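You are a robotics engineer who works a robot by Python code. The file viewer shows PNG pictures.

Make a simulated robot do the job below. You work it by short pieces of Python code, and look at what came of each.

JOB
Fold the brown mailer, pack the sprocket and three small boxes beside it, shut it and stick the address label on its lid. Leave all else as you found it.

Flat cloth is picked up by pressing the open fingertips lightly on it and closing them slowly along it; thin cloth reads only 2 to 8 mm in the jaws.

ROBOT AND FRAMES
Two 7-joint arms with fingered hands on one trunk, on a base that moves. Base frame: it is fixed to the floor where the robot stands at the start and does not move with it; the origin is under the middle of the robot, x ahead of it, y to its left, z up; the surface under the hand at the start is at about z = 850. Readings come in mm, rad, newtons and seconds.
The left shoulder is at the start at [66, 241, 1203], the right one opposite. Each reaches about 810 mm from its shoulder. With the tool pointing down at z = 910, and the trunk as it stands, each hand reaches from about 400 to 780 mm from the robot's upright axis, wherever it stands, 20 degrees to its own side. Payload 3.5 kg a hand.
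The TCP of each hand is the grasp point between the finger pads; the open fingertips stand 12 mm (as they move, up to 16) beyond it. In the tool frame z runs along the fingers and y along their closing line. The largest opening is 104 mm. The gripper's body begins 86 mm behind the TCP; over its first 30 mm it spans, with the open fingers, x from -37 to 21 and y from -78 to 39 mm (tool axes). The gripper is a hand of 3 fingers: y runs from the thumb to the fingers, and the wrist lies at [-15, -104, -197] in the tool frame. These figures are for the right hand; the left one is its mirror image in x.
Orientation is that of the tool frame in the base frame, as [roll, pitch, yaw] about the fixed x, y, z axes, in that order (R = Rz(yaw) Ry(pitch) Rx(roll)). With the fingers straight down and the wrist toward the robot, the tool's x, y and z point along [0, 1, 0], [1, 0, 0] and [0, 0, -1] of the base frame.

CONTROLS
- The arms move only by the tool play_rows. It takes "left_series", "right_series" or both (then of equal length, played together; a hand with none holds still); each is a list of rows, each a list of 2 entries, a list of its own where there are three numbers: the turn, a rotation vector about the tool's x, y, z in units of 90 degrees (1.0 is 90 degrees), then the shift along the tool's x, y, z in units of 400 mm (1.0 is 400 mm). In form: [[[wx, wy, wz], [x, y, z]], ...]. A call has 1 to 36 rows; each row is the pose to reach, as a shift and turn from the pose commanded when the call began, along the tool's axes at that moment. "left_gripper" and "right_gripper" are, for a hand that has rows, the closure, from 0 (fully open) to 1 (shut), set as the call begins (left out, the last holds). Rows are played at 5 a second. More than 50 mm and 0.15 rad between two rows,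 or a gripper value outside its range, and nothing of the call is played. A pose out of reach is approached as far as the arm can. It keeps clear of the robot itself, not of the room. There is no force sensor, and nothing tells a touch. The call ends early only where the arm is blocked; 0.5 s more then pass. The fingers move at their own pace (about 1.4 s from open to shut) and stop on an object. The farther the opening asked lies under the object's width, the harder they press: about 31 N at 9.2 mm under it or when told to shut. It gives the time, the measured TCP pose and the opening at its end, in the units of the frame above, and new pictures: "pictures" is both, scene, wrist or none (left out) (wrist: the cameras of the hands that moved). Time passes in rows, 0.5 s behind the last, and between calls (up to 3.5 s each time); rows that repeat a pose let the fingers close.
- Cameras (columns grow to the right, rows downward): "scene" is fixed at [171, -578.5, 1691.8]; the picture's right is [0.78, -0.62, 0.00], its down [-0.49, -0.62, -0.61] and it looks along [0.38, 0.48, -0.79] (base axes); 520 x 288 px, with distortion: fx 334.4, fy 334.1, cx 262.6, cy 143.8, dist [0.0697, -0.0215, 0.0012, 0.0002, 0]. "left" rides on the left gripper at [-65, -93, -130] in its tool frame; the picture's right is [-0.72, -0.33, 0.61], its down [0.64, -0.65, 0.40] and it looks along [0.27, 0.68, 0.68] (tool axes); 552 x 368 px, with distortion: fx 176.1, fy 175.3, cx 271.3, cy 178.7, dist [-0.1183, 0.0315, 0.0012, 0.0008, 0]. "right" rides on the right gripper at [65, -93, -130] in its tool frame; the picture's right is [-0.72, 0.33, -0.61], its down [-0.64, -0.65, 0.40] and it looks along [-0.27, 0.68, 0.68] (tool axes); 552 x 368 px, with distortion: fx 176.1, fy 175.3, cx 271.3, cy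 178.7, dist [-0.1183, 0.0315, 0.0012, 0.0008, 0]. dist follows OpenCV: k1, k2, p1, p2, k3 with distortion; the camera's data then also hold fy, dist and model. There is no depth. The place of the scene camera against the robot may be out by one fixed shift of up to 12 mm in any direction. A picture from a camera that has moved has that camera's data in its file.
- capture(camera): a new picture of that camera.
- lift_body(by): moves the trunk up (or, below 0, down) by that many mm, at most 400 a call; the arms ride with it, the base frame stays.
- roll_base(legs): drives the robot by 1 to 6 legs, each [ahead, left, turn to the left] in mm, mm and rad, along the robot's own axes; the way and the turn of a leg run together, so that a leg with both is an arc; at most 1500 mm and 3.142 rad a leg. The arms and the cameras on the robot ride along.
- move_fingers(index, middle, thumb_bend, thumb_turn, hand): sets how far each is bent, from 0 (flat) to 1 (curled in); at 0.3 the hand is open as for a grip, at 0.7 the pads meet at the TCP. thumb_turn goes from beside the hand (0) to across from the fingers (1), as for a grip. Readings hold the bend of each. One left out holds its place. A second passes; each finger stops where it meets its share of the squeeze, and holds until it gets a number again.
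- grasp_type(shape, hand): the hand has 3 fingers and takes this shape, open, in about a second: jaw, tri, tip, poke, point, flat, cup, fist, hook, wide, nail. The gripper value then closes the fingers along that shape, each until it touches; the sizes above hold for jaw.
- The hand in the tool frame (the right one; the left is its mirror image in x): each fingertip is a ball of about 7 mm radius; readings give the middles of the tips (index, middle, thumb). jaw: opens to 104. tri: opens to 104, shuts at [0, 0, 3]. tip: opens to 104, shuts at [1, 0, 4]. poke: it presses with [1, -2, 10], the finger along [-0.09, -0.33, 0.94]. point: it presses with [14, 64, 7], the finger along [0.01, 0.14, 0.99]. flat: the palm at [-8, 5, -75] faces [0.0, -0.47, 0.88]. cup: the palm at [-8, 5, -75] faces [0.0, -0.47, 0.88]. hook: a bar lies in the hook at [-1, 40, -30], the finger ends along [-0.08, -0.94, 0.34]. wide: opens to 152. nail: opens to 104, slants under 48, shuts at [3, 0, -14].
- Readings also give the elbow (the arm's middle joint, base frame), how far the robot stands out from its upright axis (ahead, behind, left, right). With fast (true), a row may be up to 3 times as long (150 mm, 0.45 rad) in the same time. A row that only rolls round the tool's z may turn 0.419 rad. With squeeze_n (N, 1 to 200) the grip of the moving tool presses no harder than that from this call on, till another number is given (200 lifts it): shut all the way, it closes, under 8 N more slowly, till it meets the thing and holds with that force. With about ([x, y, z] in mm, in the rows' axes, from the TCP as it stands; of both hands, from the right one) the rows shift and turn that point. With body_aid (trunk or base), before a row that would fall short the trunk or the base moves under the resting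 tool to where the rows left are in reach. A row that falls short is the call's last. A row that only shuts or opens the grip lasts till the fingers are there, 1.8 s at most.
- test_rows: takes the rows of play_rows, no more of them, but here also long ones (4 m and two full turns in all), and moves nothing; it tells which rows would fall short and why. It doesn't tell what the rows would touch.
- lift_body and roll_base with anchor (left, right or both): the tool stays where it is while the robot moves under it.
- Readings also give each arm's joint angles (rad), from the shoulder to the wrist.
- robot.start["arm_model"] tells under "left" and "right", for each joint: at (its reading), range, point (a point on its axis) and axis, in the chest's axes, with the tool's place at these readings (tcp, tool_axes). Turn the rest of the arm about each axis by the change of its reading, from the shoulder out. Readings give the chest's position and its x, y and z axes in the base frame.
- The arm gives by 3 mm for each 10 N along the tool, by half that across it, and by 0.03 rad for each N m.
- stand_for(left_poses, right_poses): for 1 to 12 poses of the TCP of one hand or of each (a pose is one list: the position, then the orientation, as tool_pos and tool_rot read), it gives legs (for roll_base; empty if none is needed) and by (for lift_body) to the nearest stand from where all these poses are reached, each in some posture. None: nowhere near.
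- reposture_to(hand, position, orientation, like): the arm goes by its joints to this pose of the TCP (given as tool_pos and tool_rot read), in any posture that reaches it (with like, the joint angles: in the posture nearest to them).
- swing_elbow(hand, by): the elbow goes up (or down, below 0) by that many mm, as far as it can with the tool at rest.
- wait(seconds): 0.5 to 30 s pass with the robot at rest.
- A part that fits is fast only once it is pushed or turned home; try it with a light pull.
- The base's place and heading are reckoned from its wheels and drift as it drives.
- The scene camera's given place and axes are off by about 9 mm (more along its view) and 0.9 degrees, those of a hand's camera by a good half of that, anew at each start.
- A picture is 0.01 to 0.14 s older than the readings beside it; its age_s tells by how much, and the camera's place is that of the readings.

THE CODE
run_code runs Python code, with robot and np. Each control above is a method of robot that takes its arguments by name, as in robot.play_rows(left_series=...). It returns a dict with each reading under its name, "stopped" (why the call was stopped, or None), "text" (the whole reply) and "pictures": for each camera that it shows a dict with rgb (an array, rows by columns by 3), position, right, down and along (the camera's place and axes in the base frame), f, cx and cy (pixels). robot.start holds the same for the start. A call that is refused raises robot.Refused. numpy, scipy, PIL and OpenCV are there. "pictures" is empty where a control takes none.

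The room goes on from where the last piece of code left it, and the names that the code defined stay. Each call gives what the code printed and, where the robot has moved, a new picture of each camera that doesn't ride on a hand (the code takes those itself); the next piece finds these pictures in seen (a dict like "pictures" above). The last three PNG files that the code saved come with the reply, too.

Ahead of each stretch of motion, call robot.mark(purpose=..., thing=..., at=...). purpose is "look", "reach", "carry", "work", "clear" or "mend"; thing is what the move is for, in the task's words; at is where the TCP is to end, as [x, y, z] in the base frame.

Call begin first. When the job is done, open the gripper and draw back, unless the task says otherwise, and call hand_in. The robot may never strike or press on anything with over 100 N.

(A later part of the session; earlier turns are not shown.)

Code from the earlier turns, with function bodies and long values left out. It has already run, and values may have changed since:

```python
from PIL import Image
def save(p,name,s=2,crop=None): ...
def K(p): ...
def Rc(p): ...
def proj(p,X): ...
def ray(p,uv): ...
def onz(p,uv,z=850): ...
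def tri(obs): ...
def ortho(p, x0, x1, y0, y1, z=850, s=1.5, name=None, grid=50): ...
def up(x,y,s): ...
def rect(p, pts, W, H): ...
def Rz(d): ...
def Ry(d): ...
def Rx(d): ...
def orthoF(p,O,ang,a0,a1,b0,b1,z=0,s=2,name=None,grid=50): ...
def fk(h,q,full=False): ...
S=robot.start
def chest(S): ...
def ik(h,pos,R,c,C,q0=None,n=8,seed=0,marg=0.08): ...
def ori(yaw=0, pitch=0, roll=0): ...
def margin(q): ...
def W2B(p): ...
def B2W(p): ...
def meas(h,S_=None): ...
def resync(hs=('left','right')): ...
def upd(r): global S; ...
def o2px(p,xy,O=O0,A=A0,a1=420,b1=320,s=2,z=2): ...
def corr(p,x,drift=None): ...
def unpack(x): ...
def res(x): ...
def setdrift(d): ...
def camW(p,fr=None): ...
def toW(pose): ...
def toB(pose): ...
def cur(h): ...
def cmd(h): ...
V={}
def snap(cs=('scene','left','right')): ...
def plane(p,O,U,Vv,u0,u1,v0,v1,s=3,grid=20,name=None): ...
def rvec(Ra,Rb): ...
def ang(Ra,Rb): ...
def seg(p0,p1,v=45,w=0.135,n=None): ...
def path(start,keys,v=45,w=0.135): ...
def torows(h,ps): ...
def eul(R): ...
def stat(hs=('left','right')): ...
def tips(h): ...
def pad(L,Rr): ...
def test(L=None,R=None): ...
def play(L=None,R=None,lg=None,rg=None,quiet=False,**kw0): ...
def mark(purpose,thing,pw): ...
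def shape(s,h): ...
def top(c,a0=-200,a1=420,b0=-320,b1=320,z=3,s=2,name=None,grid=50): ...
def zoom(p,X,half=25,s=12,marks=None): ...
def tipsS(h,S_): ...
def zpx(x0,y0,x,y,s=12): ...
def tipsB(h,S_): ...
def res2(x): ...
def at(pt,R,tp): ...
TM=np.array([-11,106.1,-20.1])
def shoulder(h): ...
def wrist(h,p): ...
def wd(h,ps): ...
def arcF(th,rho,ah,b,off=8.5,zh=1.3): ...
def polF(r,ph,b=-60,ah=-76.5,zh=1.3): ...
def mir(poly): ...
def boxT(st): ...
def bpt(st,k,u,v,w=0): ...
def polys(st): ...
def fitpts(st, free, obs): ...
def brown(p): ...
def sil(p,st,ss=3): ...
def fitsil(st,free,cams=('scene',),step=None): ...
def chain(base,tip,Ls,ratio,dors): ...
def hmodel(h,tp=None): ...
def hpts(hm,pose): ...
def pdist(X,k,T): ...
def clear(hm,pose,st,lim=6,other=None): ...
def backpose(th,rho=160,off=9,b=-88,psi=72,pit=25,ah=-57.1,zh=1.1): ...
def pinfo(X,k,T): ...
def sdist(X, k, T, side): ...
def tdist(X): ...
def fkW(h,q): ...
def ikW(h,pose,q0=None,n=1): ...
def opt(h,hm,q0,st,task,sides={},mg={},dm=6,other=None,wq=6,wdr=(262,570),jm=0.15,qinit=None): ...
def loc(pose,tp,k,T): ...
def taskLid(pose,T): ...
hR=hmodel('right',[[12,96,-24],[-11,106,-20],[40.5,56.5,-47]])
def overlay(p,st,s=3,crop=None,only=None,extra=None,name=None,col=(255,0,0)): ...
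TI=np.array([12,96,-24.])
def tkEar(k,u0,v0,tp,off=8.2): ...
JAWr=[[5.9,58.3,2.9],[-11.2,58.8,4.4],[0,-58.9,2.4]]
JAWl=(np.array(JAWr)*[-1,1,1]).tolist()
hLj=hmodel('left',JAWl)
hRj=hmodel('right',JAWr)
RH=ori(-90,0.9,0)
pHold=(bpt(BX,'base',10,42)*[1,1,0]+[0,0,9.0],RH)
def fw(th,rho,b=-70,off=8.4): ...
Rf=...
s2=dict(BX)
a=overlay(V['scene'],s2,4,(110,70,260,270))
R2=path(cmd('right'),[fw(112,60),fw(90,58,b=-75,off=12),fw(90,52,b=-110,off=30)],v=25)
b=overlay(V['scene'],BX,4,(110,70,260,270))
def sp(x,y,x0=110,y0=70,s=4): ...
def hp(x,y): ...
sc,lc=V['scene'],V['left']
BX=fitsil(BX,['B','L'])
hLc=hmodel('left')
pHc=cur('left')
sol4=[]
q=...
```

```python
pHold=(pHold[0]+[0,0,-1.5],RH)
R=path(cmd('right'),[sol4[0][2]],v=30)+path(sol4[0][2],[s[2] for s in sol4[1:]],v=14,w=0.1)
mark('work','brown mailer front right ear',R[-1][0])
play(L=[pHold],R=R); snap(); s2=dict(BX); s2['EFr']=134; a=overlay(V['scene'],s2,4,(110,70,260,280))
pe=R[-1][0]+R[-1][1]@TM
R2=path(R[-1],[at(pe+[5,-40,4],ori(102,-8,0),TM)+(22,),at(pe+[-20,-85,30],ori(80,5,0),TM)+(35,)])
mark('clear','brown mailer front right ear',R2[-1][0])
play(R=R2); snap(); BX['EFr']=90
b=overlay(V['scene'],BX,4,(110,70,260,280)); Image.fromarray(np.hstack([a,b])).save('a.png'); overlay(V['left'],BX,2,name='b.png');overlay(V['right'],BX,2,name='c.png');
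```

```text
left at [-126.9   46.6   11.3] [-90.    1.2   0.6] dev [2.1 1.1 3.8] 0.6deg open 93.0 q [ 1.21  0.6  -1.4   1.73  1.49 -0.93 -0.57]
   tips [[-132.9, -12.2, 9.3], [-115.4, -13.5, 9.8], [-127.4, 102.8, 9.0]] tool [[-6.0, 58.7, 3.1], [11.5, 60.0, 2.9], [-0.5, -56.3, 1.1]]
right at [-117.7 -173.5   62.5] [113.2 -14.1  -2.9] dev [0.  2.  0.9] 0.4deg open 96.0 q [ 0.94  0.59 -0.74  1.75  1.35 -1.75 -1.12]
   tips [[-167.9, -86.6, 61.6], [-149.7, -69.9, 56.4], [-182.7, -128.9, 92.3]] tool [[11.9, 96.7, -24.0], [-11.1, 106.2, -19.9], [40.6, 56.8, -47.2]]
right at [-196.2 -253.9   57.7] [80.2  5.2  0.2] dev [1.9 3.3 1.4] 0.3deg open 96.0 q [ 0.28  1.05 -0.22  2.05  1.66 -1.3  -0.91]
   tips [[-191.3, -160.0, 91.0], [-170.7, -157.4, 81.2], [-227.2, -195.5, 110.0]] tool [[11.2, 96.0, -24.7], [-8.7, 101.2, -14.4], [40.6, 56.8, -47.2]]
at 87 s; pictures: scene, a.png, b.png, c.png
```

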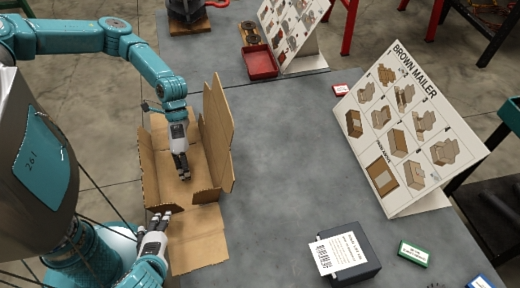

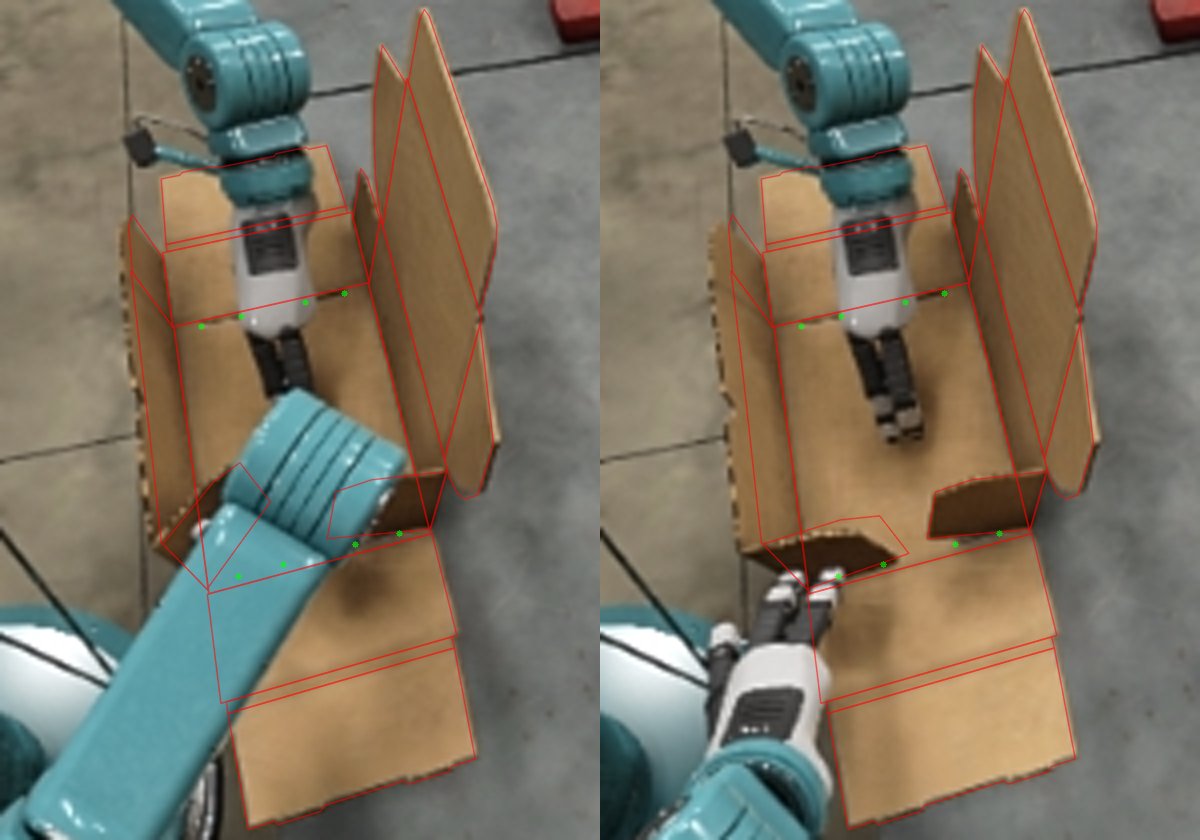

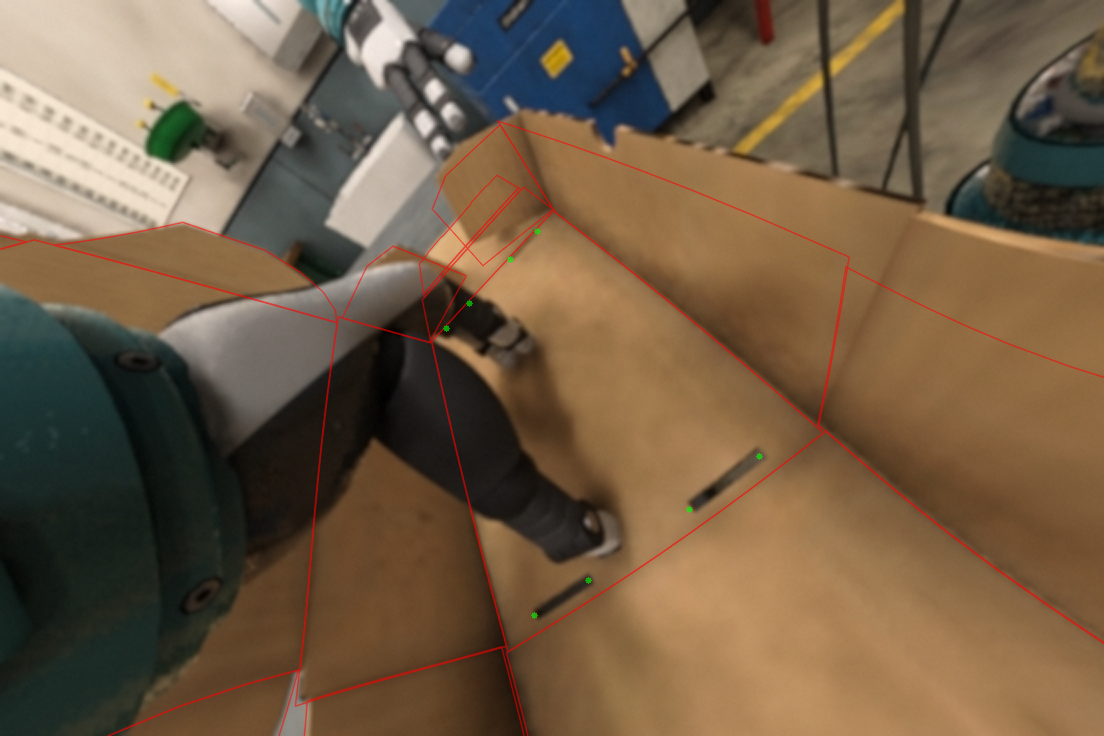

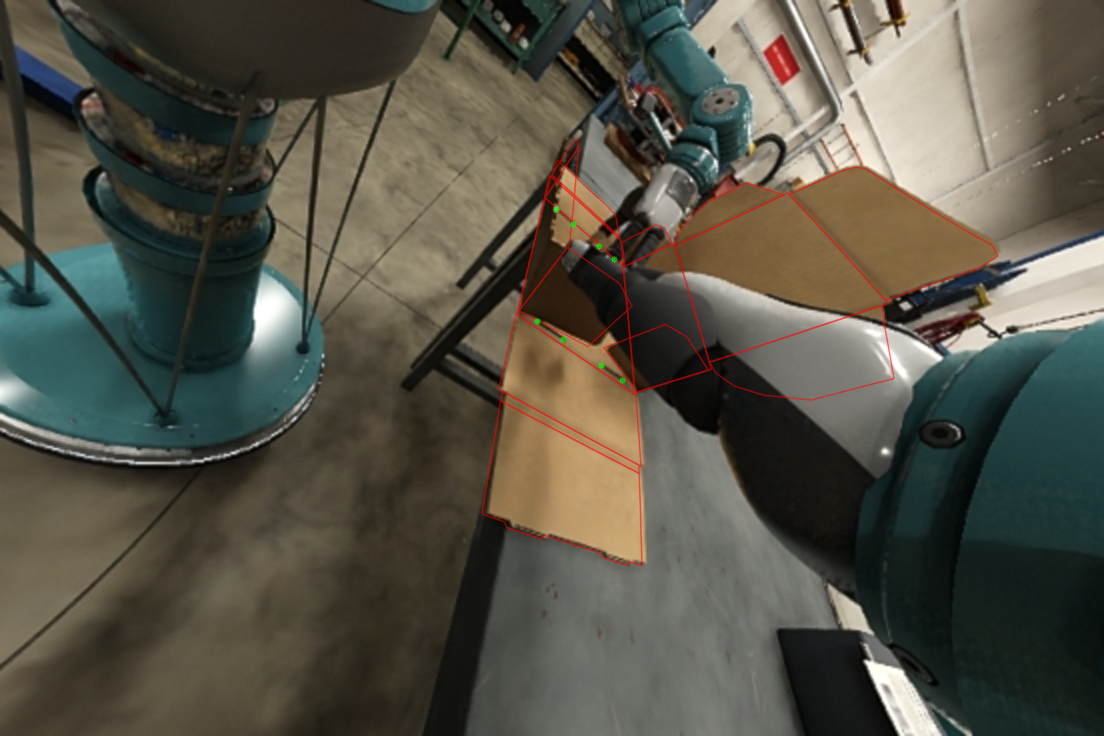

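```python
sc,lc,rc=V['scene'],V['left'],V['right']
BX=fitpts(BX,['F','EFr'],[(lc,'F',-154.6,115.8,hp(922,208)),(lc,'F',-154.6,-115.8,hp(522,110)),(lc,'EFr',-79,-187,hp(474,243)),(sc,'EFr',-79,-187,sp(298,562)),(rc,'EFr',-79,-187,hp(598,344))])
Rb=Rz(BX['yaw'])
for pit in [-8,-14]:
  for a_tip in [-10,-5,0,5,10]:
    R_=Rb@ori(0,pit,0); p=at(bpt(BX,'base',a_tip,25,1.1+7),R_,JAWl[1]); s=dict(BX); s['F']=88
    print(pit,a_tip,clear(hLj,p,s,lim=8),wd('left',[p]))
```

```text
{'F': 69.3, 'EFr': 80.7} res [ 0.6 -0.3 -2.1 -1.1 -1.4  1.   0.5 -0.4 -1.7  0.5]
-8 -10 {'idx-base': 6, 'idxTip-base': 2, 'mid-base': 3, 'midTip-base': 0, 'thb-F': 3, 'idx-table': 8, 'idxTip-table': 4, 'mid-table': 6, 'midTip-table': 2} [341]
-8 -5 {'idx-base': 6, 'idxTip-base': 2, 'mid-base': 3, 'midTip-base': 0, 'thb-F': -1, 'idx-table': 8, 'idxTip-table': 4, 'mid-table': 6, 'midTip-table': 2} [344]
-8 0 {'idx-base': 6, 'idxTip-base': 2, 'mid-base': 3, 'midTip-base': 0, 'thb-F': -6, 'idx-table': 8, 'idxTip-table': 4, 'mid-table': 6, 'midTip-table': 2} [347]
-8 5 {'idx-base': 6, 'idxTip-base': 2, 'mid-base': 3, 'midTip-base': 0, 'thb-F': -10, 'idx-table': 8, 'idxTip-table': 4, 'mid-table': 6, 'midTip-table': 2} [350]
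-8 10 {'idx-base': 6, 'idxTip-base': 2, 'mid-base': 3, 'midTip-base': 0, 'thb-F': -10, 'idx-table': 8, 'idxTip-table': 4, 'mid-table': 6, 'midTip-table': 2} [353]
-14 -10 {'idx-base': 5, 'idxTip-base': 2, 'mid-base': 3, 'midTip-base': 0, 'thb-F': 1, 'idx-table': 8, 'idxTip-table': 4, 'mid-table': 5, 'midTip-table': 2} [352]
-14 -5 {'idx-base': 5, 'idxTip-base': 2, 'mid-base': 3, 'midTip-base': 0, 'thb-F': -2, 'idx-table': 8, 'idxTip-table': 4, 'mid-table': 5, 'midTip-table': 2} [355]
-14 0 {'idx-base': 5, 'idxTip-base': 2, 'mid-base': 3, 'midTip-base': 0, 'thb-F': -7, 'idx-table': 8, 'idxTip-table': 4, 'mid-table': 5, 'midTip-table': 2} [358]
-14 5 {'idx-base': 5, 'idxTip-base': 2, 'mid-base': 3, 'midTip-base': 0, 'thb-F': -10, 'idx-table': 8, 'idxTip-table': 4, 'mid-table': 5, 'midTip-table': 2} [362]
-14 10 {'idx-base': 5, 'idxTip-base': 2, 'mid-base': 3, 'midTip-base': 0, 'thb-F': -12, 'idx-table': 8, 'idxTip-table': 4, 'mid-table': 5, 'midTip-table': 2} [365]
at 87 s; pictures: none, as the robot has not moved
```

```python
hLc=hmodel('left'); pHc=cur('left')
q=np.array(S['right_joint angles']); sol5=[]
for e,off,o,F in [(81,16,(92,-5,0),69),(100,8.2,(102,-10,0),69),(120,8.2,(112,-14,0),68),(138,8.2,(120,-16,0),67)]:
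    s=dict(BX); s['EFr']=e; s['F']=F
    def tk(pose,T):
        u,v,w=loc(pose,TM,'EFr',T); ui,vi,wi=loc(pose,TI,'EFr',T)
        return np.r_[2*(max(w,wi)+off),0.6*(ui+101),0.6*(vi+166),15*rvec(ori(*o),pose[1])]
    q,p,c=opt('right',hR,q,s,tk,{'EFr':-1},{'EFr':-0.3,'table':10,'EBr':4},other=(hLc,pHc),wdr=(266,572),jm=0.12); sol5.append((e,q,p))
    T=boxT(s); print(e,round(c,1),eul(p[1]),np.round(loc(p,TM,'EFr',T)),np.round(loc(p,TI,'EFr',T)),wd('right',[p]),clear(hR,p,s,lim=7))
R=path(cmd('right'),[sol5[0][2]],v=30)+path(sol5[0][2],[s[2] for s in sol5[1:]],v=14,w=0.1)
pe=R[-1][0]+R[-1][1]@TM; RF=ori(65,12,0)
R2=path(R[-1],[at(pe+[5,-38,4],ori(108,-10,0),TM)+(22,),at(pe+[-25,-75,14],ori(88,2,0),TM)+(35,),fw(69,55,b=-140,off=28)+(40,),fw(69,60,b=-95,off=14)+(35,),fw(80,60,b=-90)+(12,),fw(92.5,60,b=-90)+(8,)])
s=dict(BX); s['EFr']=92
print([clear(hR,p,s,lim=5) for p in R2]); print(wd('right',R2)); test(R=R+R2)
```

```text
81 3.2 [87.2 -2.4 -3.6] [ -90. -186.  -16.] [-101. -166.  -27.] [384] {}
100 2.7 [98.3 -7.8 -3.8] [ -90. -187.   -8.] [-101. -166.  -16.] [402] {'mid-EFr': 4, 'midTip-EFr': 0}
120 2.0 [109.2 -12.9  -2.9] [ -89. -188.   -8.] [-101. -166.  -13.] [416] {'idxTip-EFr': 5, 'mid-EFr': 4, 'midTip-EFr': 0}
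138 1.3 [118.2 -15.7  -1.8] [ -89. -188.   -8.] [-101. -166.  -10.] [425] {'idx-EFr': 5, 'idxTip-EFr': 2, 'mid-EFr': 4, 'midTip-EFr': 0}
[{'idx-EFr': -8, 'mid-EFr': -2}, {'idx-EFr': -8, 'idxTip-EFr': -2, 'mid-EFr': -8}, {'idx-EFr': 1, 'idxTip-EFr': -2, 'mid-EFr': -7, 'midTip-EFr': 0}, {'idxTip-EFr': 3, 'mid-EFr': -6, 'midTip-EFr': -7}, {'mid-EFr': 2, 'midTip-EFr': -1}, {}, {}, {}, {}, {}, {}, {}, {}, {'mid-F': -1, 'midTip-F': -2, 'mid-EFr': 4}, {'mid-F': -8, 'midTip-F': -5, 'mid-EFr': -3}, {'mid-F': -8, 'midTip-F': 1, 'mid-EFr': -8}, {'idx-F': 0, 'idxTip-F': -1, 'mid-F': -3, 'mid-EFr': -8}]
[423, 423, 423, 407, 393, 379, 367, 341, 317, 296, 278, 267, 257, 259, 261, 265, 268]
27 rows: every row is in reach
right fingertips at the last pose, as now bent (base frame): [[196.0, -59.0, 914.0], [217.0, -69.0, 906.0], [145.0, -65.0, 928.0]]
at 89 s; pictures: scene
```

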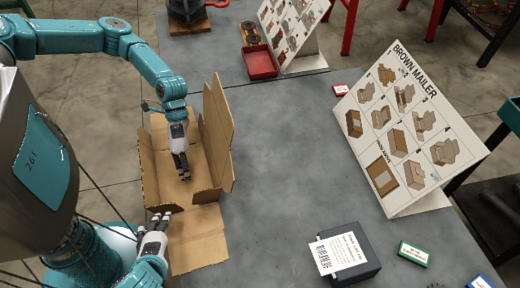

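```python
R2=path(R[-1],[at(pe+[6,-50,4],ori(106,-10,0),TM)+(25,),at(pe+[-25,-85,22],ori(88,2,0),TM)+(35,),fw(69,55,b=-145,off=28)+(40,),fw(69,60,b=-95,off=14)+(35,),fw(80,60,b=-90)+(12,),fw(92.5,60,b=-90)+(8,)])
mark('mend','brown mailer front right ear',R[-1][0])
play(R=R,quiet=True)
mark('mend','brown mailer front wall',R2[-1][0])
play(R=R2); snap(); s2=dict(BX); s2.update(EFr=92,F=91); a=overlay(V['left'],s2,1.5)
R3=path(cmd('right'),[fw(75,60,b=-95,off=12)+(15,),at((-255,-170,60),ori(58,25,0),TM)+(35,)])
mark('clear','brown mailer front wall',R3[-1][0])
play(R=R3); snap(); BX.update(EFr=92,F=81)
b=overlay(V['left'],BX,1.5); Image.fromarray(np.hstack([a,b])).save('b.png'); overlay(V['scene'],BX,4,(110,70,260,280),name='a.png');overlay(V['right'],BX,2,name='c.png');
```

```text
right at [-260.7 -180.    19.2] [65.5 12.1 -0.1] dev [-1.3  1.9 -0.5] 0.6deg open 96.0 q [-0.19  1.03 -0.16  2.38  1.27 -0.86 -0.56]
   tips [[-233.7, -95.4, 61.7], [-210.6, -93.1, 60.0], [-278.8, -121.6, 77.2]] tool [[10.4, 95.1, -23.1], [-9.7, 106.1, -18.9], [40.6, 56.8, -47.2]]
right at [-311.2 -238.1   -2.9] [58.2 24.9  0. ] dev [-0.4  0.5  0.2] 0.2deg open 96.0 q [-0.83  0.83  0.33  2.27  1.85 -0.71 -1.36]
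   tips [[-279.7, -167.5, 58.1], [-255.3, -169.8, 59.9], [-329.0, -189.8, 63.8]] tool [[10.4, 95.1, -23.1], [-11.5, 105.8, -20.1], [40.6, 56.8, -47.2]]
at 99 s; pictures: scene, b.png, a.png, c.png
```

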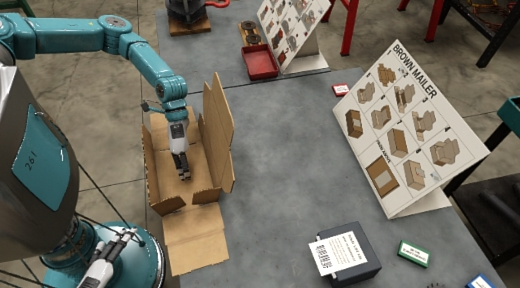

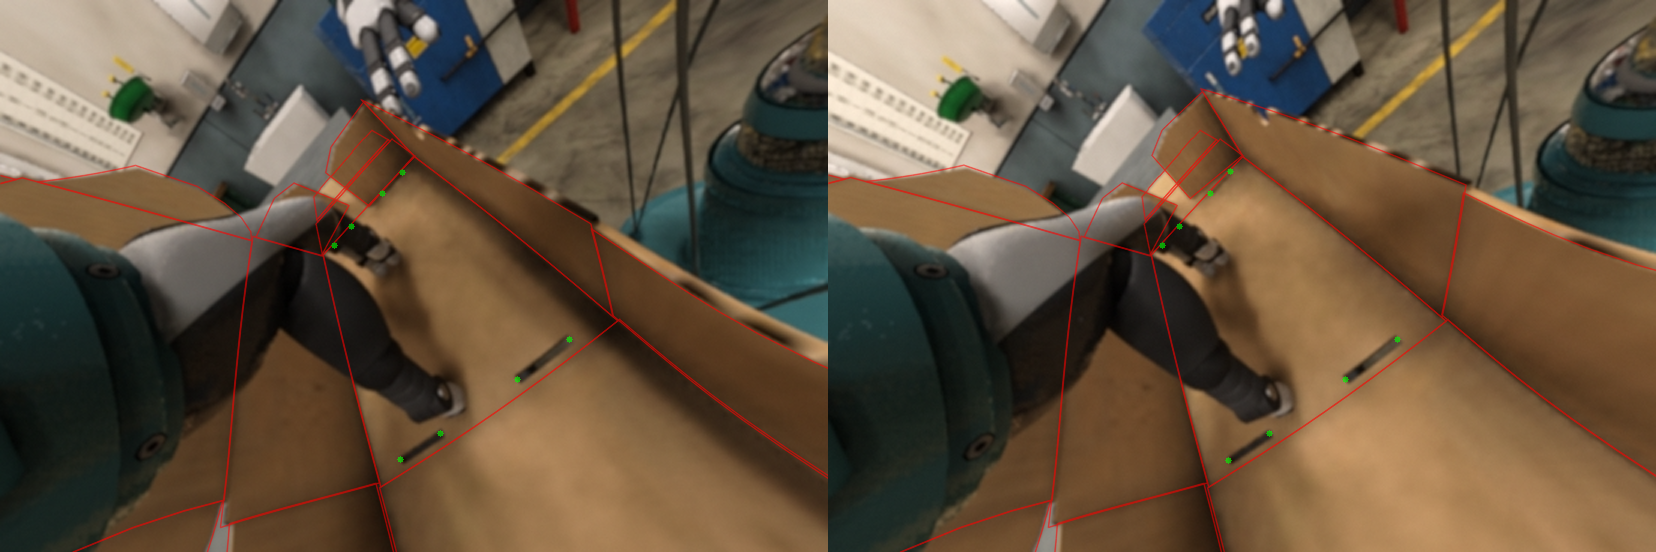

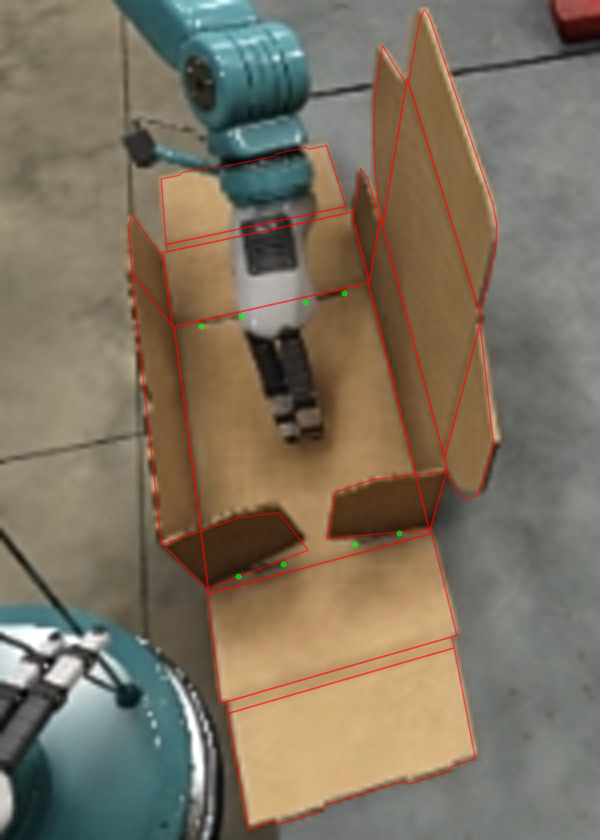

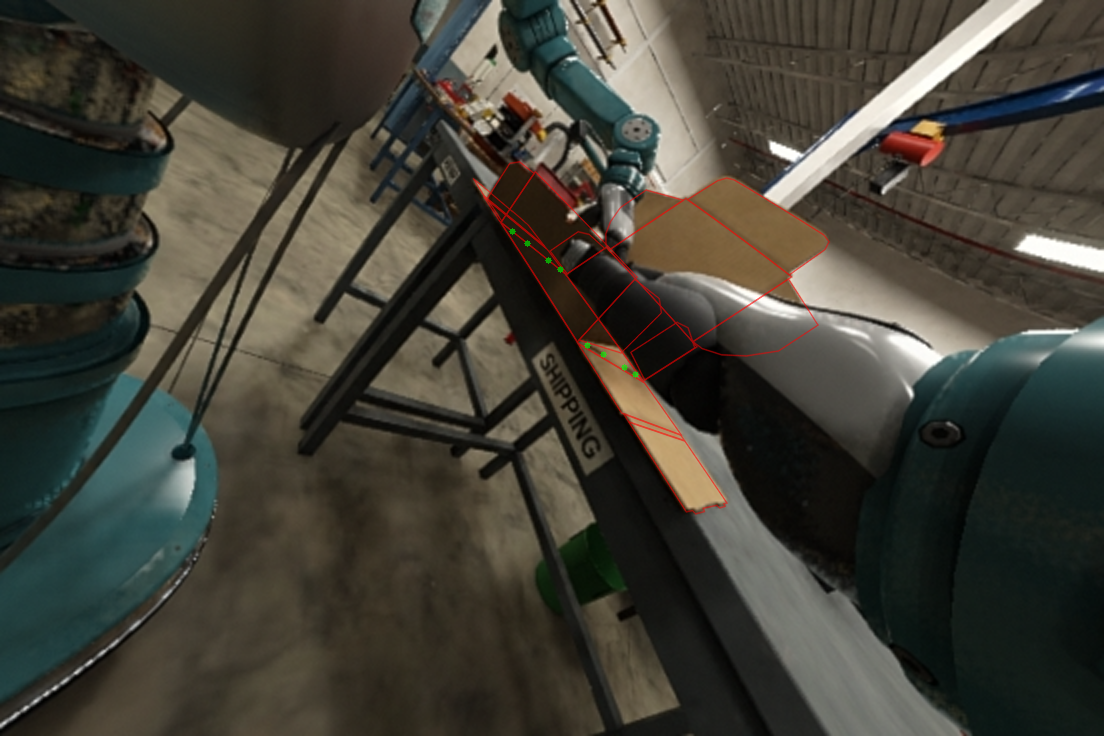

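```python
BX.update(EFr=97,F=81,EBr=93)
def planSide(h,BX,other,q=None):
    s_='r' if h=='right' else 'l'; sg=-1 if h=='right' else 1; hm=hRj if h=='right' else hLj; J=np.array(JAWr if h=='right' else JAWl)
    Rb=Rz(BX['yaw']); out=[]
    steps=[(0,0,'S',-100,185,22,(45,58)),(0,0,'S',-65,185,19,(45,58)),(4,0,'S',-65,185,8.2,(45,58)),(18,0,'S',-65,185,8.2,(50,56)),(33,0,'S',-65,188,8.2,(58,53)),(48,0,'I',-62,208,8.2,(66,48)),(62,0,'I',-52,235,8.2,(76,41)),(76,0,'I',-32,255,8.2,(84,33)),(90,0,'I',-10,262,8.2,(90,25)),
           (91,22,'I',-3,263,8.2,(90,18)),(91,45,'I',0,263,8.2,(90,11)),(91,68,'I',0,263,8.2,(90,5)),(90,90,'I',0,262,8.2,(90,0))]
    for i,(Sa,Ia,k,u0,v0,off,o) in enumerate(steps):
        s=dict(BX); s['S'+s_]=Sa; s['P'+s_]=Ia/2; s['I'+s_]=Ia/2; Ro=Rb@ori(-sg*o[0],o[1],0); kk=k+s_
        if q is None: q=ikW(h,at(bpt(s,kk,u0,sg*v0,-off),Ro,J[1]))[1]
        def tk(pose,T):
            a_=loc(pose,J[1],kk,T); b_=loc(pose,J[0],kk,T); m=(a_+b_)/2 if Sa>70 else a_
            return np.r_[2*(max(a_[2],b_[2])+off),(m[0]-u0),(m[1]-sg*v0),25*rvec(Ro,pose[1])]
        mg={'S'+s_:-0.3,'I'+s_:-0.3,'P'+s_:-0.3,'table':7}
        q,p,c=opt(h,hm,q,s,tk,{'S'+s_:-1,'I'+s_:-1} if Sa<85 else {},mg,other=other,wdr=(266,572),jm=0.12,wq=3); out.append((Sa,Ia,q,p))
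        print(Sa,Ia,round(c,1),np.round(q,2),eul(p[1]),np.round(loc(p,J[1],kk,boxT(s))),wd(h,[p]),clear(hm,p,s,lim=4))
    return out
sd_=planSide('right',BX,(hLc,pHc))
R0=path(cmd('right'),[sd_[0][3]],v=35); print([clear(hRj,p,BX,lim=6) for p in R0])
test(R=R0+path(R0[-1],[s[3] for s in sd_[1:]],v=20,w=0.12))
```

```text
0 0 0.0 [-0.4   0.35  0.14  1.57  2.35 -1.12 -2.15] [48.3 58.   0. ] [-100. -185.  -22.] [450] {}
0 0 5.6 [-0.24  0.29  0.11  1.37  2.42 -1.22 -2.14] [47.6 65.7  5.9] [ -66. -186.  -22.] [485] {'mid-Sr': -2, 'mid-Pr': -2, 'mid-Ir': 0}
4 0 12.5 [-0.3   0.22  0.15  1.44  2.45 -1.2  -2.2 ] [42.9 68.5  4.3] [ -73. -185.  -12.] [473] {'mid-Sr': -5, 'midTip-Sr': 4, 'mid-Pr': -1}
18 0 8.4 [-0.26  0.33  0.1   1.47  2.45 -1.19 -2.  ] [50.7 67.  10.4] [ -67. -185.  -16.] [469] {'idx-Sr': 2, 'idxTip-Sr': 2, 'mid-Sr': -2, 'mid-Pr': -2, 'mid-Ir': -2}
33 0 4.3 [-0.23  0.52  0.07  1.59  2.36 -1.16 -1.86] [59.9 58.6  5.6] [ -65. -188.  -15.] [447] {'idx-Sr': 1, 'idxTip-Sr': 1, 'mid-Sr': 1, 'mid-Pr': -1, 'mid-Ir': -1}
48 0 1.7 [-0.18  0.72  0.05  1.72  2.28 -1.14 -1.69] [68.5 49.6  1.3] [ -62. -208.  -13.] [421] {'idxTip-Sr': 3, 'idx-Pr': 3, 'idxTip-Pr': 1, 'idx-Ir': 2, 'idxTip-Ir': 1, 'mid-Ir': -1}
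62 0 1.4 [ 0.02  0.88 -0.03  1.77  2.23 -1.21 -1.49] [78.2 42.1  0.5] [ -52. -235.  -12.] [411] {'idx-Ir': 1, 'idxTip-Ir': 0, 'mid-Ir': -1, 'midTip-Ir': 3}
76 0 1.9 [ 0.36  0.89 -0.21  1.76  2.1  -1.31 -1.28] [85.8 34.4  0.1] [ -23. -255.  -10.] [414] {'idx-Ir': 1, 'idxTip-Ir': 0, 'mid-Ir': -1, 'midTip-Ir': 1}
90 0 1.5 [ 0.68  0.79 -0.4   1.7   1.95 -1.44 -1.13] [92.9 25.9 -0.3] [  -1. -261.   -8.] [425] {'idx-Ir': 3, 'idxTip-Ir': 1, 'mid-Ir': -1, 'midTip-Ir': 0}
91 22 0.8 [ 0.8   0.75 -0.5   1.76  1.81 -1.46 -0.98] [93.4 18.3 -0.1] [   6. -263.   -8.] [415] {'idx-Ir': 4, 'idxTip-Ir': 1, 'mid-Ir': 1, 'midTip-Ir': 0}
91 45 0.7 [ 0.88  0.69 -0.59  1.8   1.68 -1.48 -0.85] [93.4 11.3 -0. ] [   9. -263.   -8.] [406] {'idxTip-Ir': 2, 'mid-Ir': 2, 'midTip-Ir': 0}
91 68 0.6 [ 0.93  0.64 -0.67  1.82  1.57 -1.5  -0.77] [93.4  5.2 -0. ] [   9. -263.   -8.] [402] {'idxTip-Ir': 2, 'mid-Ir': 3, 'midTip-Ir': 0}
90 90 0.4 [ 0.95  0.61 -0.74  1.82  1.48 -1.52 -0.72] [93.3  0.1  0. ] [   9. -262.   -8.] [401] {'idxTip-Ir': 2, 'mid-Ir': 4, 'midTip-Ir': 0}
[{}, {}, {}, {}, {}]
32 rows: every row is in reach
right fingertips at the last pose, as now bent (base frame): [[308.0, -24.0, 972.0], [332.0, -22.0, 968.0], [268.0, -51.0, 995.0]]
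at 101 s; pictures: scene
```

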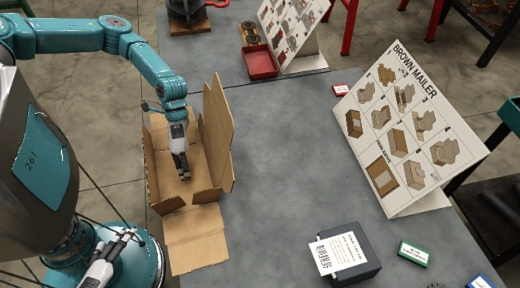

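```python
def sidePose(h,BX,Sa,Ia,k,u0,v0,off,o):
    s_='r' if h=='right' else 'l'; sg=-1 if h=='right' else 1; J=np.array(JAWr if h=='right' else JAWl)
    s=dict(BX); s['S'+s_]=Sa; s['P'+s_]=Ia/2; s['I'+s_]=Ia/2
    return at(bpt(s,k+s_,u0,sg*v0,-off),Rz(BX['yaw'])@ori(-sg*o[0],o[1],0),J[1])
early=[(0,0,'S',-100,185,26,(45,58)),(0,0,'S',-65,185,25,(45,58)),(5,0,'S',-65,185,19,(45,58)),(18,0,'S',-65,185,17,(50,58)),(33,0,'S',-65,188,15,(57,56))]
E=[sidePose('right',BX,*e) for e in early]
mark('reach','brown mailer right side wall',E[0][0])
shape('jaw','right')
R=path(cmd('right'),[(E[0][0]+[-12,0,25],E[0][1]),E[0]],v=35)+path(E[0],E[1:]+[s[3] for s in sd_[5:9]],v=20,w=0.12)
print([clear(hRj,p,BX,lim=4) for p in R[:9]])
play(R=R[:7],quiet=True)
mark('work','brown mailer right side wall',R[-1][0])
play(R=R[7:]); snap(); s2=dict(BX); s2.update(Sr=90)
overlay(V['scene'],s2,4,(110,70,260,280),name='a.png'); overlay(V['left'],s2,2,name='b.png'); overlay(V['right'],s2,2,name='c.png');
```

```text
right jaw [[5.5, 59.3, 1.4], [-10.9, 63.8, 4.2], [7.2, -53.8, 4.0]] [0.3, 0.27, 0.32, 0.92]
[{}, {}, {}, {}, {}, {}, {}, {'mid-Sr': -4, 'mid-Pr': -2, 'mid-Ir': 0}, {'idx-Sr': 2, 'mid-Sr': -7, 'mid-Pr': -4, 'mid-Ir': 1}]
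right at [-131.8 -181.   124.7] [93.2 25.8 -0.2] dev [1.  2.2 1.9] 0.3deg open 100.3 q [ 0.69  0.78 -0.41  1.7   1.95 -1.45 -1.13]
   tips [[-140.9, -125.7, 149.1], [-124.2, -125.6, 146.7], [-129.0, -234.3, 97.3]] tool [[5.9, 60.8, 2.3], [-10.8, 59.0, 4.1], [0.3, -60.0, 1.4]]
at 109 s; pictures: scene, a.png, b.png, c.png
```

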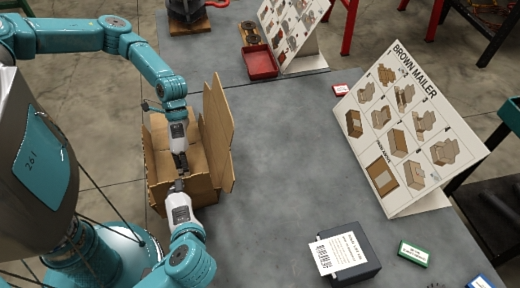

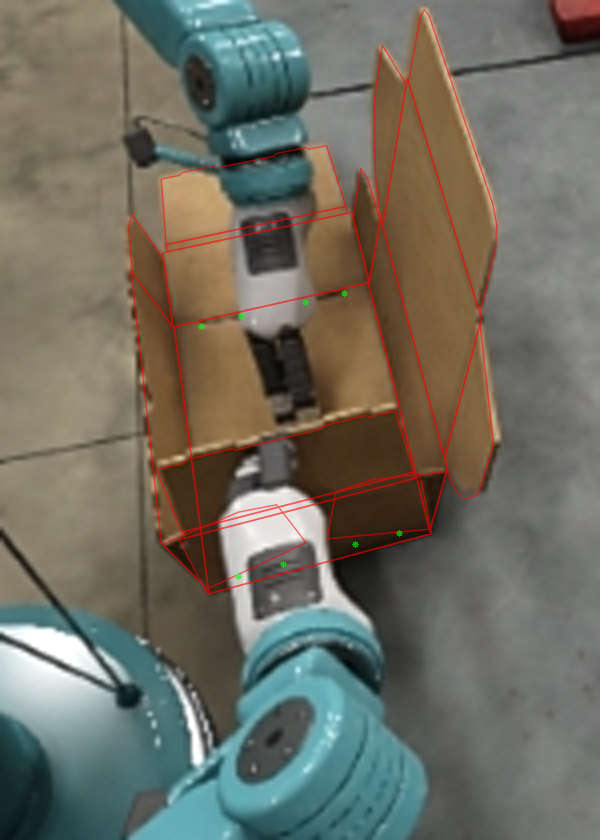

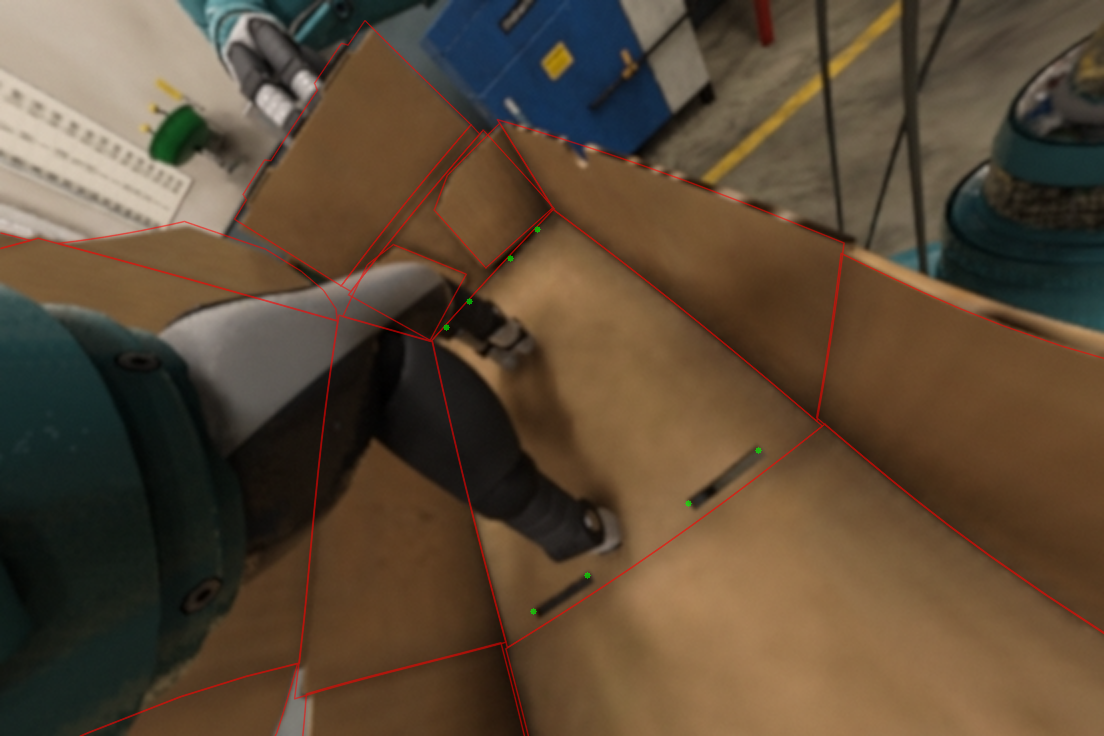

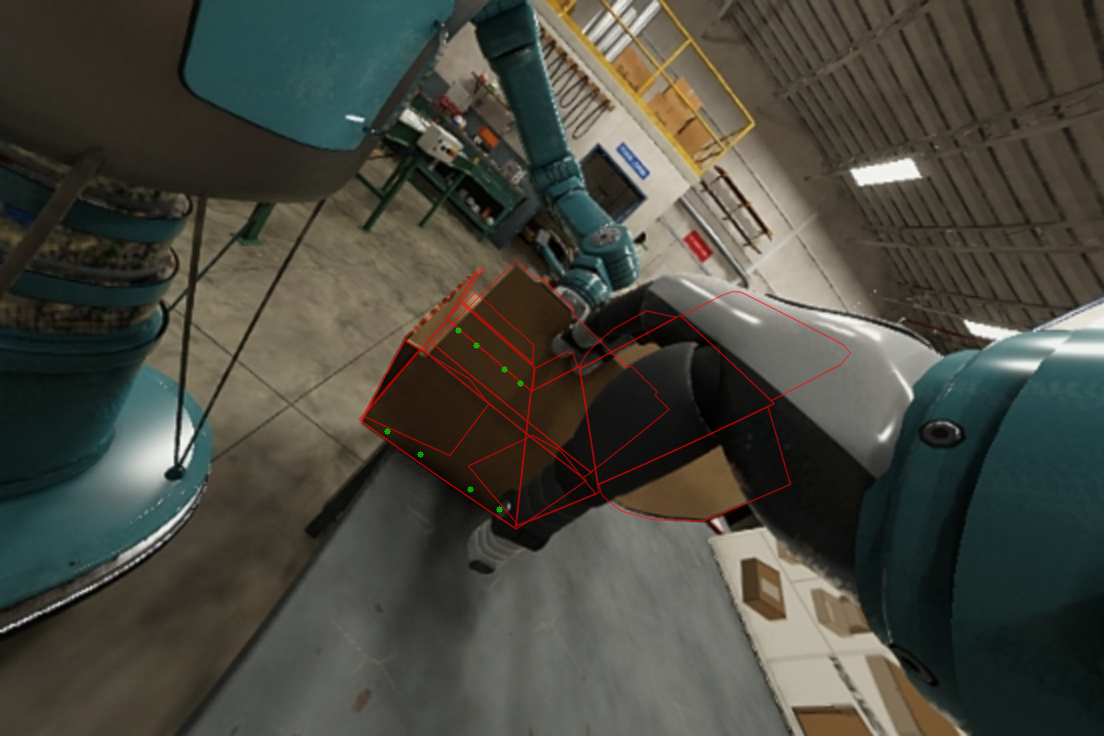

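```python
R=path(cmd('right'),[s[3] for s in sd_[9:13]],v=14,w=0.1)
mark('work','brown mailer right side wall',R[-1][0])
play(R=R); snap(); s2=dict(BX); s2.update(Sr=90,Pr=45,Ir=45)
overlay(V['scene'],s2,4,(110,70,260,280),name='a.png'); overlay(V['left'],s2,4,(140,0,400,200),name='b.png'); overlay(V['right'],s2,4,(130,100,390,300),name='c.png');
```

```text
right at [-125.8 -112.9   99.9] [93.8  0.3 -0.2] dev [0.7 2.7 1.7] 0.5deg open 101.4 q [ 0.96  0.62 -0.75  1.82  1.5  -1.51 -0.72]
   tips [[-135.5, -54.2, 97.3], [-118.9, -53.3, 96.2], [-122.1, -172.8, 98.2]] tool [[5.9, 59.2, 2.9], [-10.8, 59.0, 4.1], [0.3, -60.0, 1.4]]
at 111 s; pictures: scene, a.png, b.png, c.png
```

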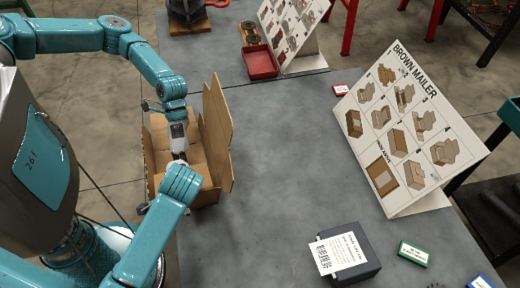

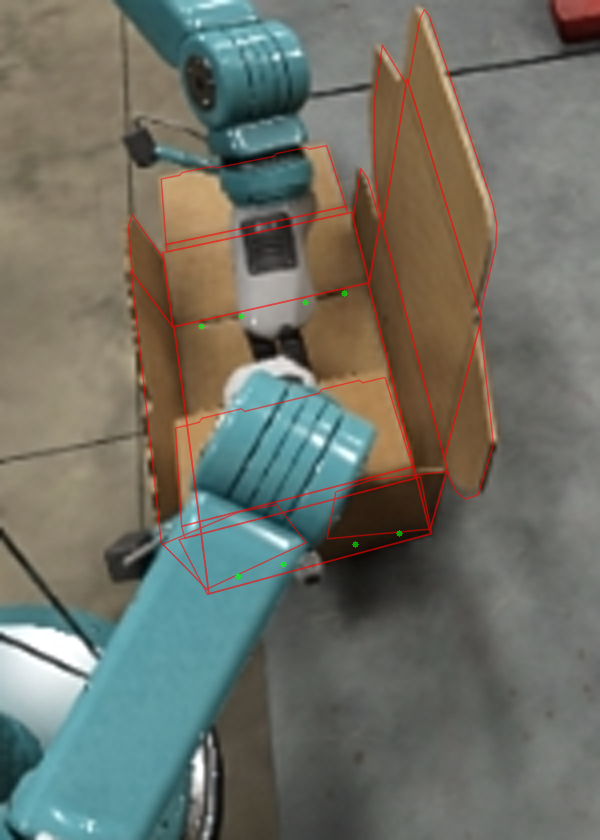

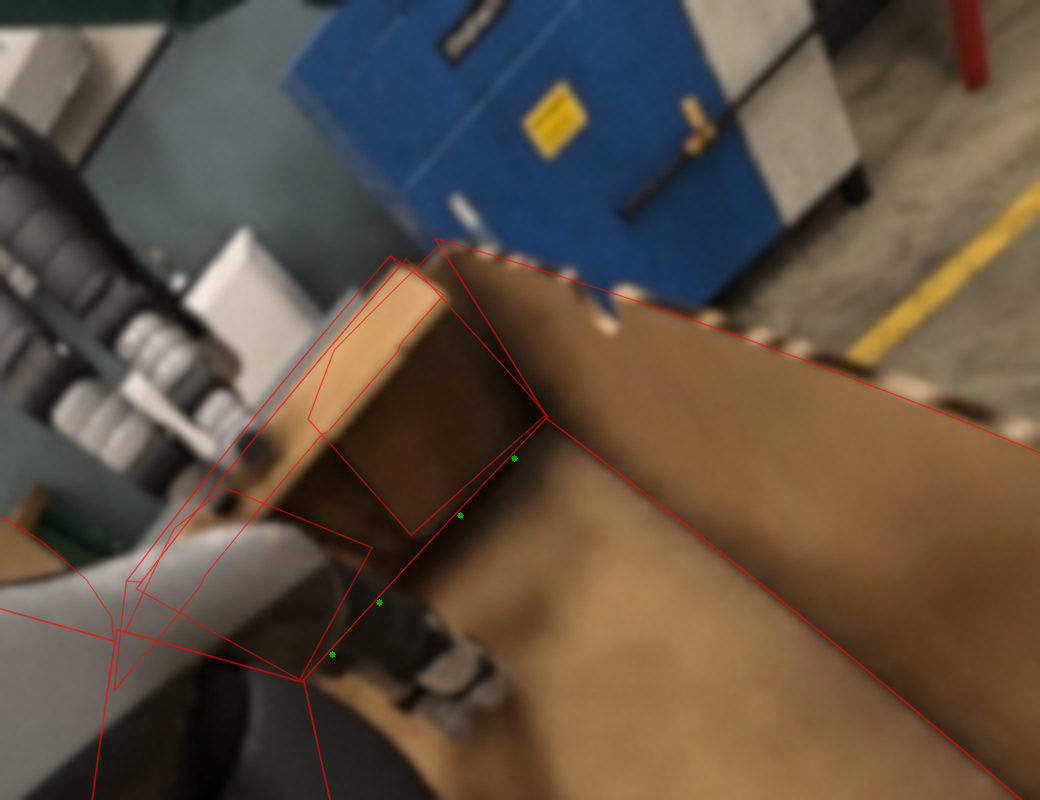

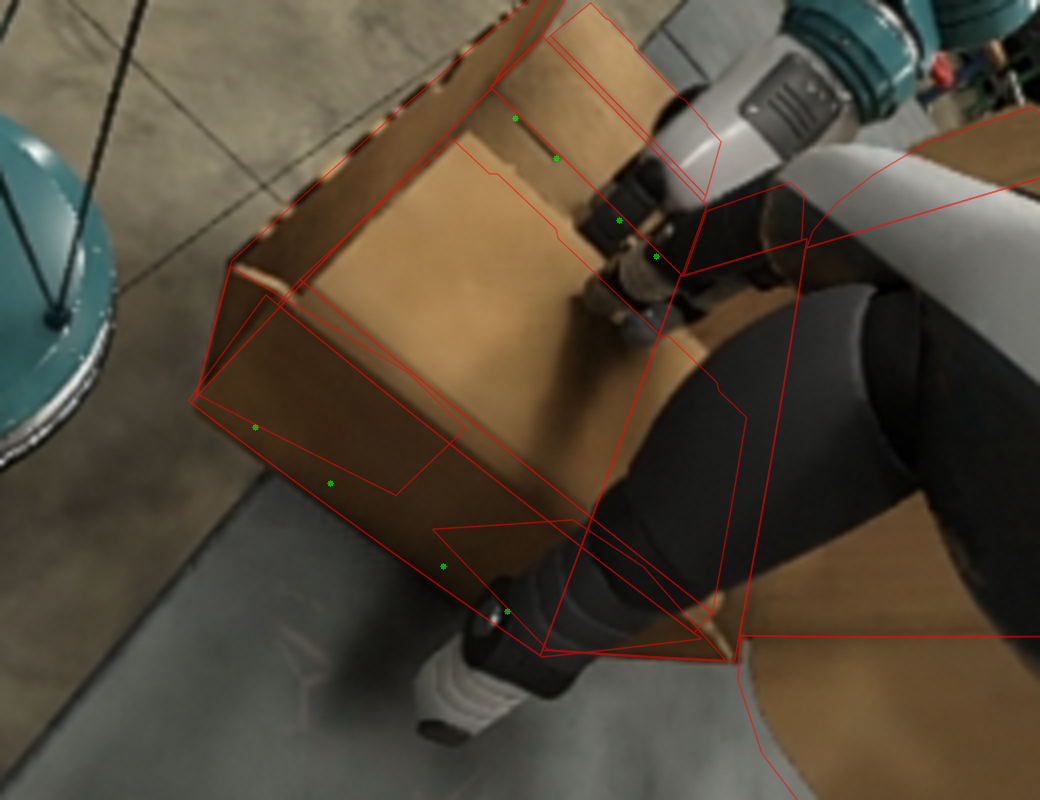

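```python
def jp(h,BX,b,ztip,a=0):
    sg=-1 if h=='right' else 1
    p=bpt(BX,'base',a,sg*b); p[2]=ztip+6; return (p,Rz(BX['yaw'])@ori(-sg*90,0,0))
R=path(cmd('right'),[jp('right',BX,99,88)+(14,),jp('right',BX,94,78)+(12,),jp('right',BX,94,62)+(9,),jp('right',BX,102,48)+(9,)])
mark('work','brown mailer right side wall',jp('right',BX,114.5,28)[0])
play(R=R,rg=0.40,squeeze_n=18)
R=path(cmd('right'),[jp('right',BX,103,42)+(6,),jp('right',BX,112,33)+(6,)])
play(R=R,rg=0.62); snap(); s2=dict(BX); s2.update(Sr=90,Pr=80,Ir=80)
overlay(V['scene'],s2,4,(110,70,260,280),name='a.png'); overlay(V['left'],s2,4,(140,0,400,200),name='b.png'); overlay(V['right'],s2,4,(130,100,390,300),name='c.png');
```

```text
right at [-125.4  -95.5   73.3] [93.7  3.  -1.1] dev [-0.9  8.  19.3] 3.3deg open 63.9 q [ 0.92  0.6  -0.79  1.79  1.47 -1.4  -0.78]
   tips [[-133.2, -55.4, 70.8], [-118.1, -57.4, 73.3], [-123.0, -134.8, 68.1]] tool [[5.2, 40.3, 4.5], [-9.8, 37.5, 2.2], [0.2, -39.6, 3.1]]
STOPPED stopped in row 5 (right hand): the arm was blocked; the commanded pose is now the measured one
left at [-125.1   43.    13. ] [-90.    1.8   0.9] dev [ 3.9 -2.4  5.5] 1.3deg open 91.1 q [ 1.22  0.61 -1.42  1.74  1.5  -0.91 -0.57]
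   tips [[-131.1, -15.8, 11.7], [-116.1, -12.6, 10.2], [-128.5, 99.7, 10.1]] tool [[-6.0, 58.7, 3.1], [9.0, 55.5, 4.7], [-3.4, -56.8, 1.1]]
right at [-123.2  -95.4   72.5] [93.7  6.1 -1.5] dev [0. 0. 0.] 0.0deg open 46.8 q [ 0.89  0.61 -0.76  1.78  1.51 -1.38 -0.82]
   tips [[-129.8, -64.2, 72.1], [-114.0, -62.5, 73.0], [-121.1, -122.3, 66.9]] tool [[4.6, 31.3, 3.6], [-11.3, 32.1, 3.2], [-0.2, -27.4, 2.7]]
at 115 s; pictures: scene, a.png, b.png, c.png
```

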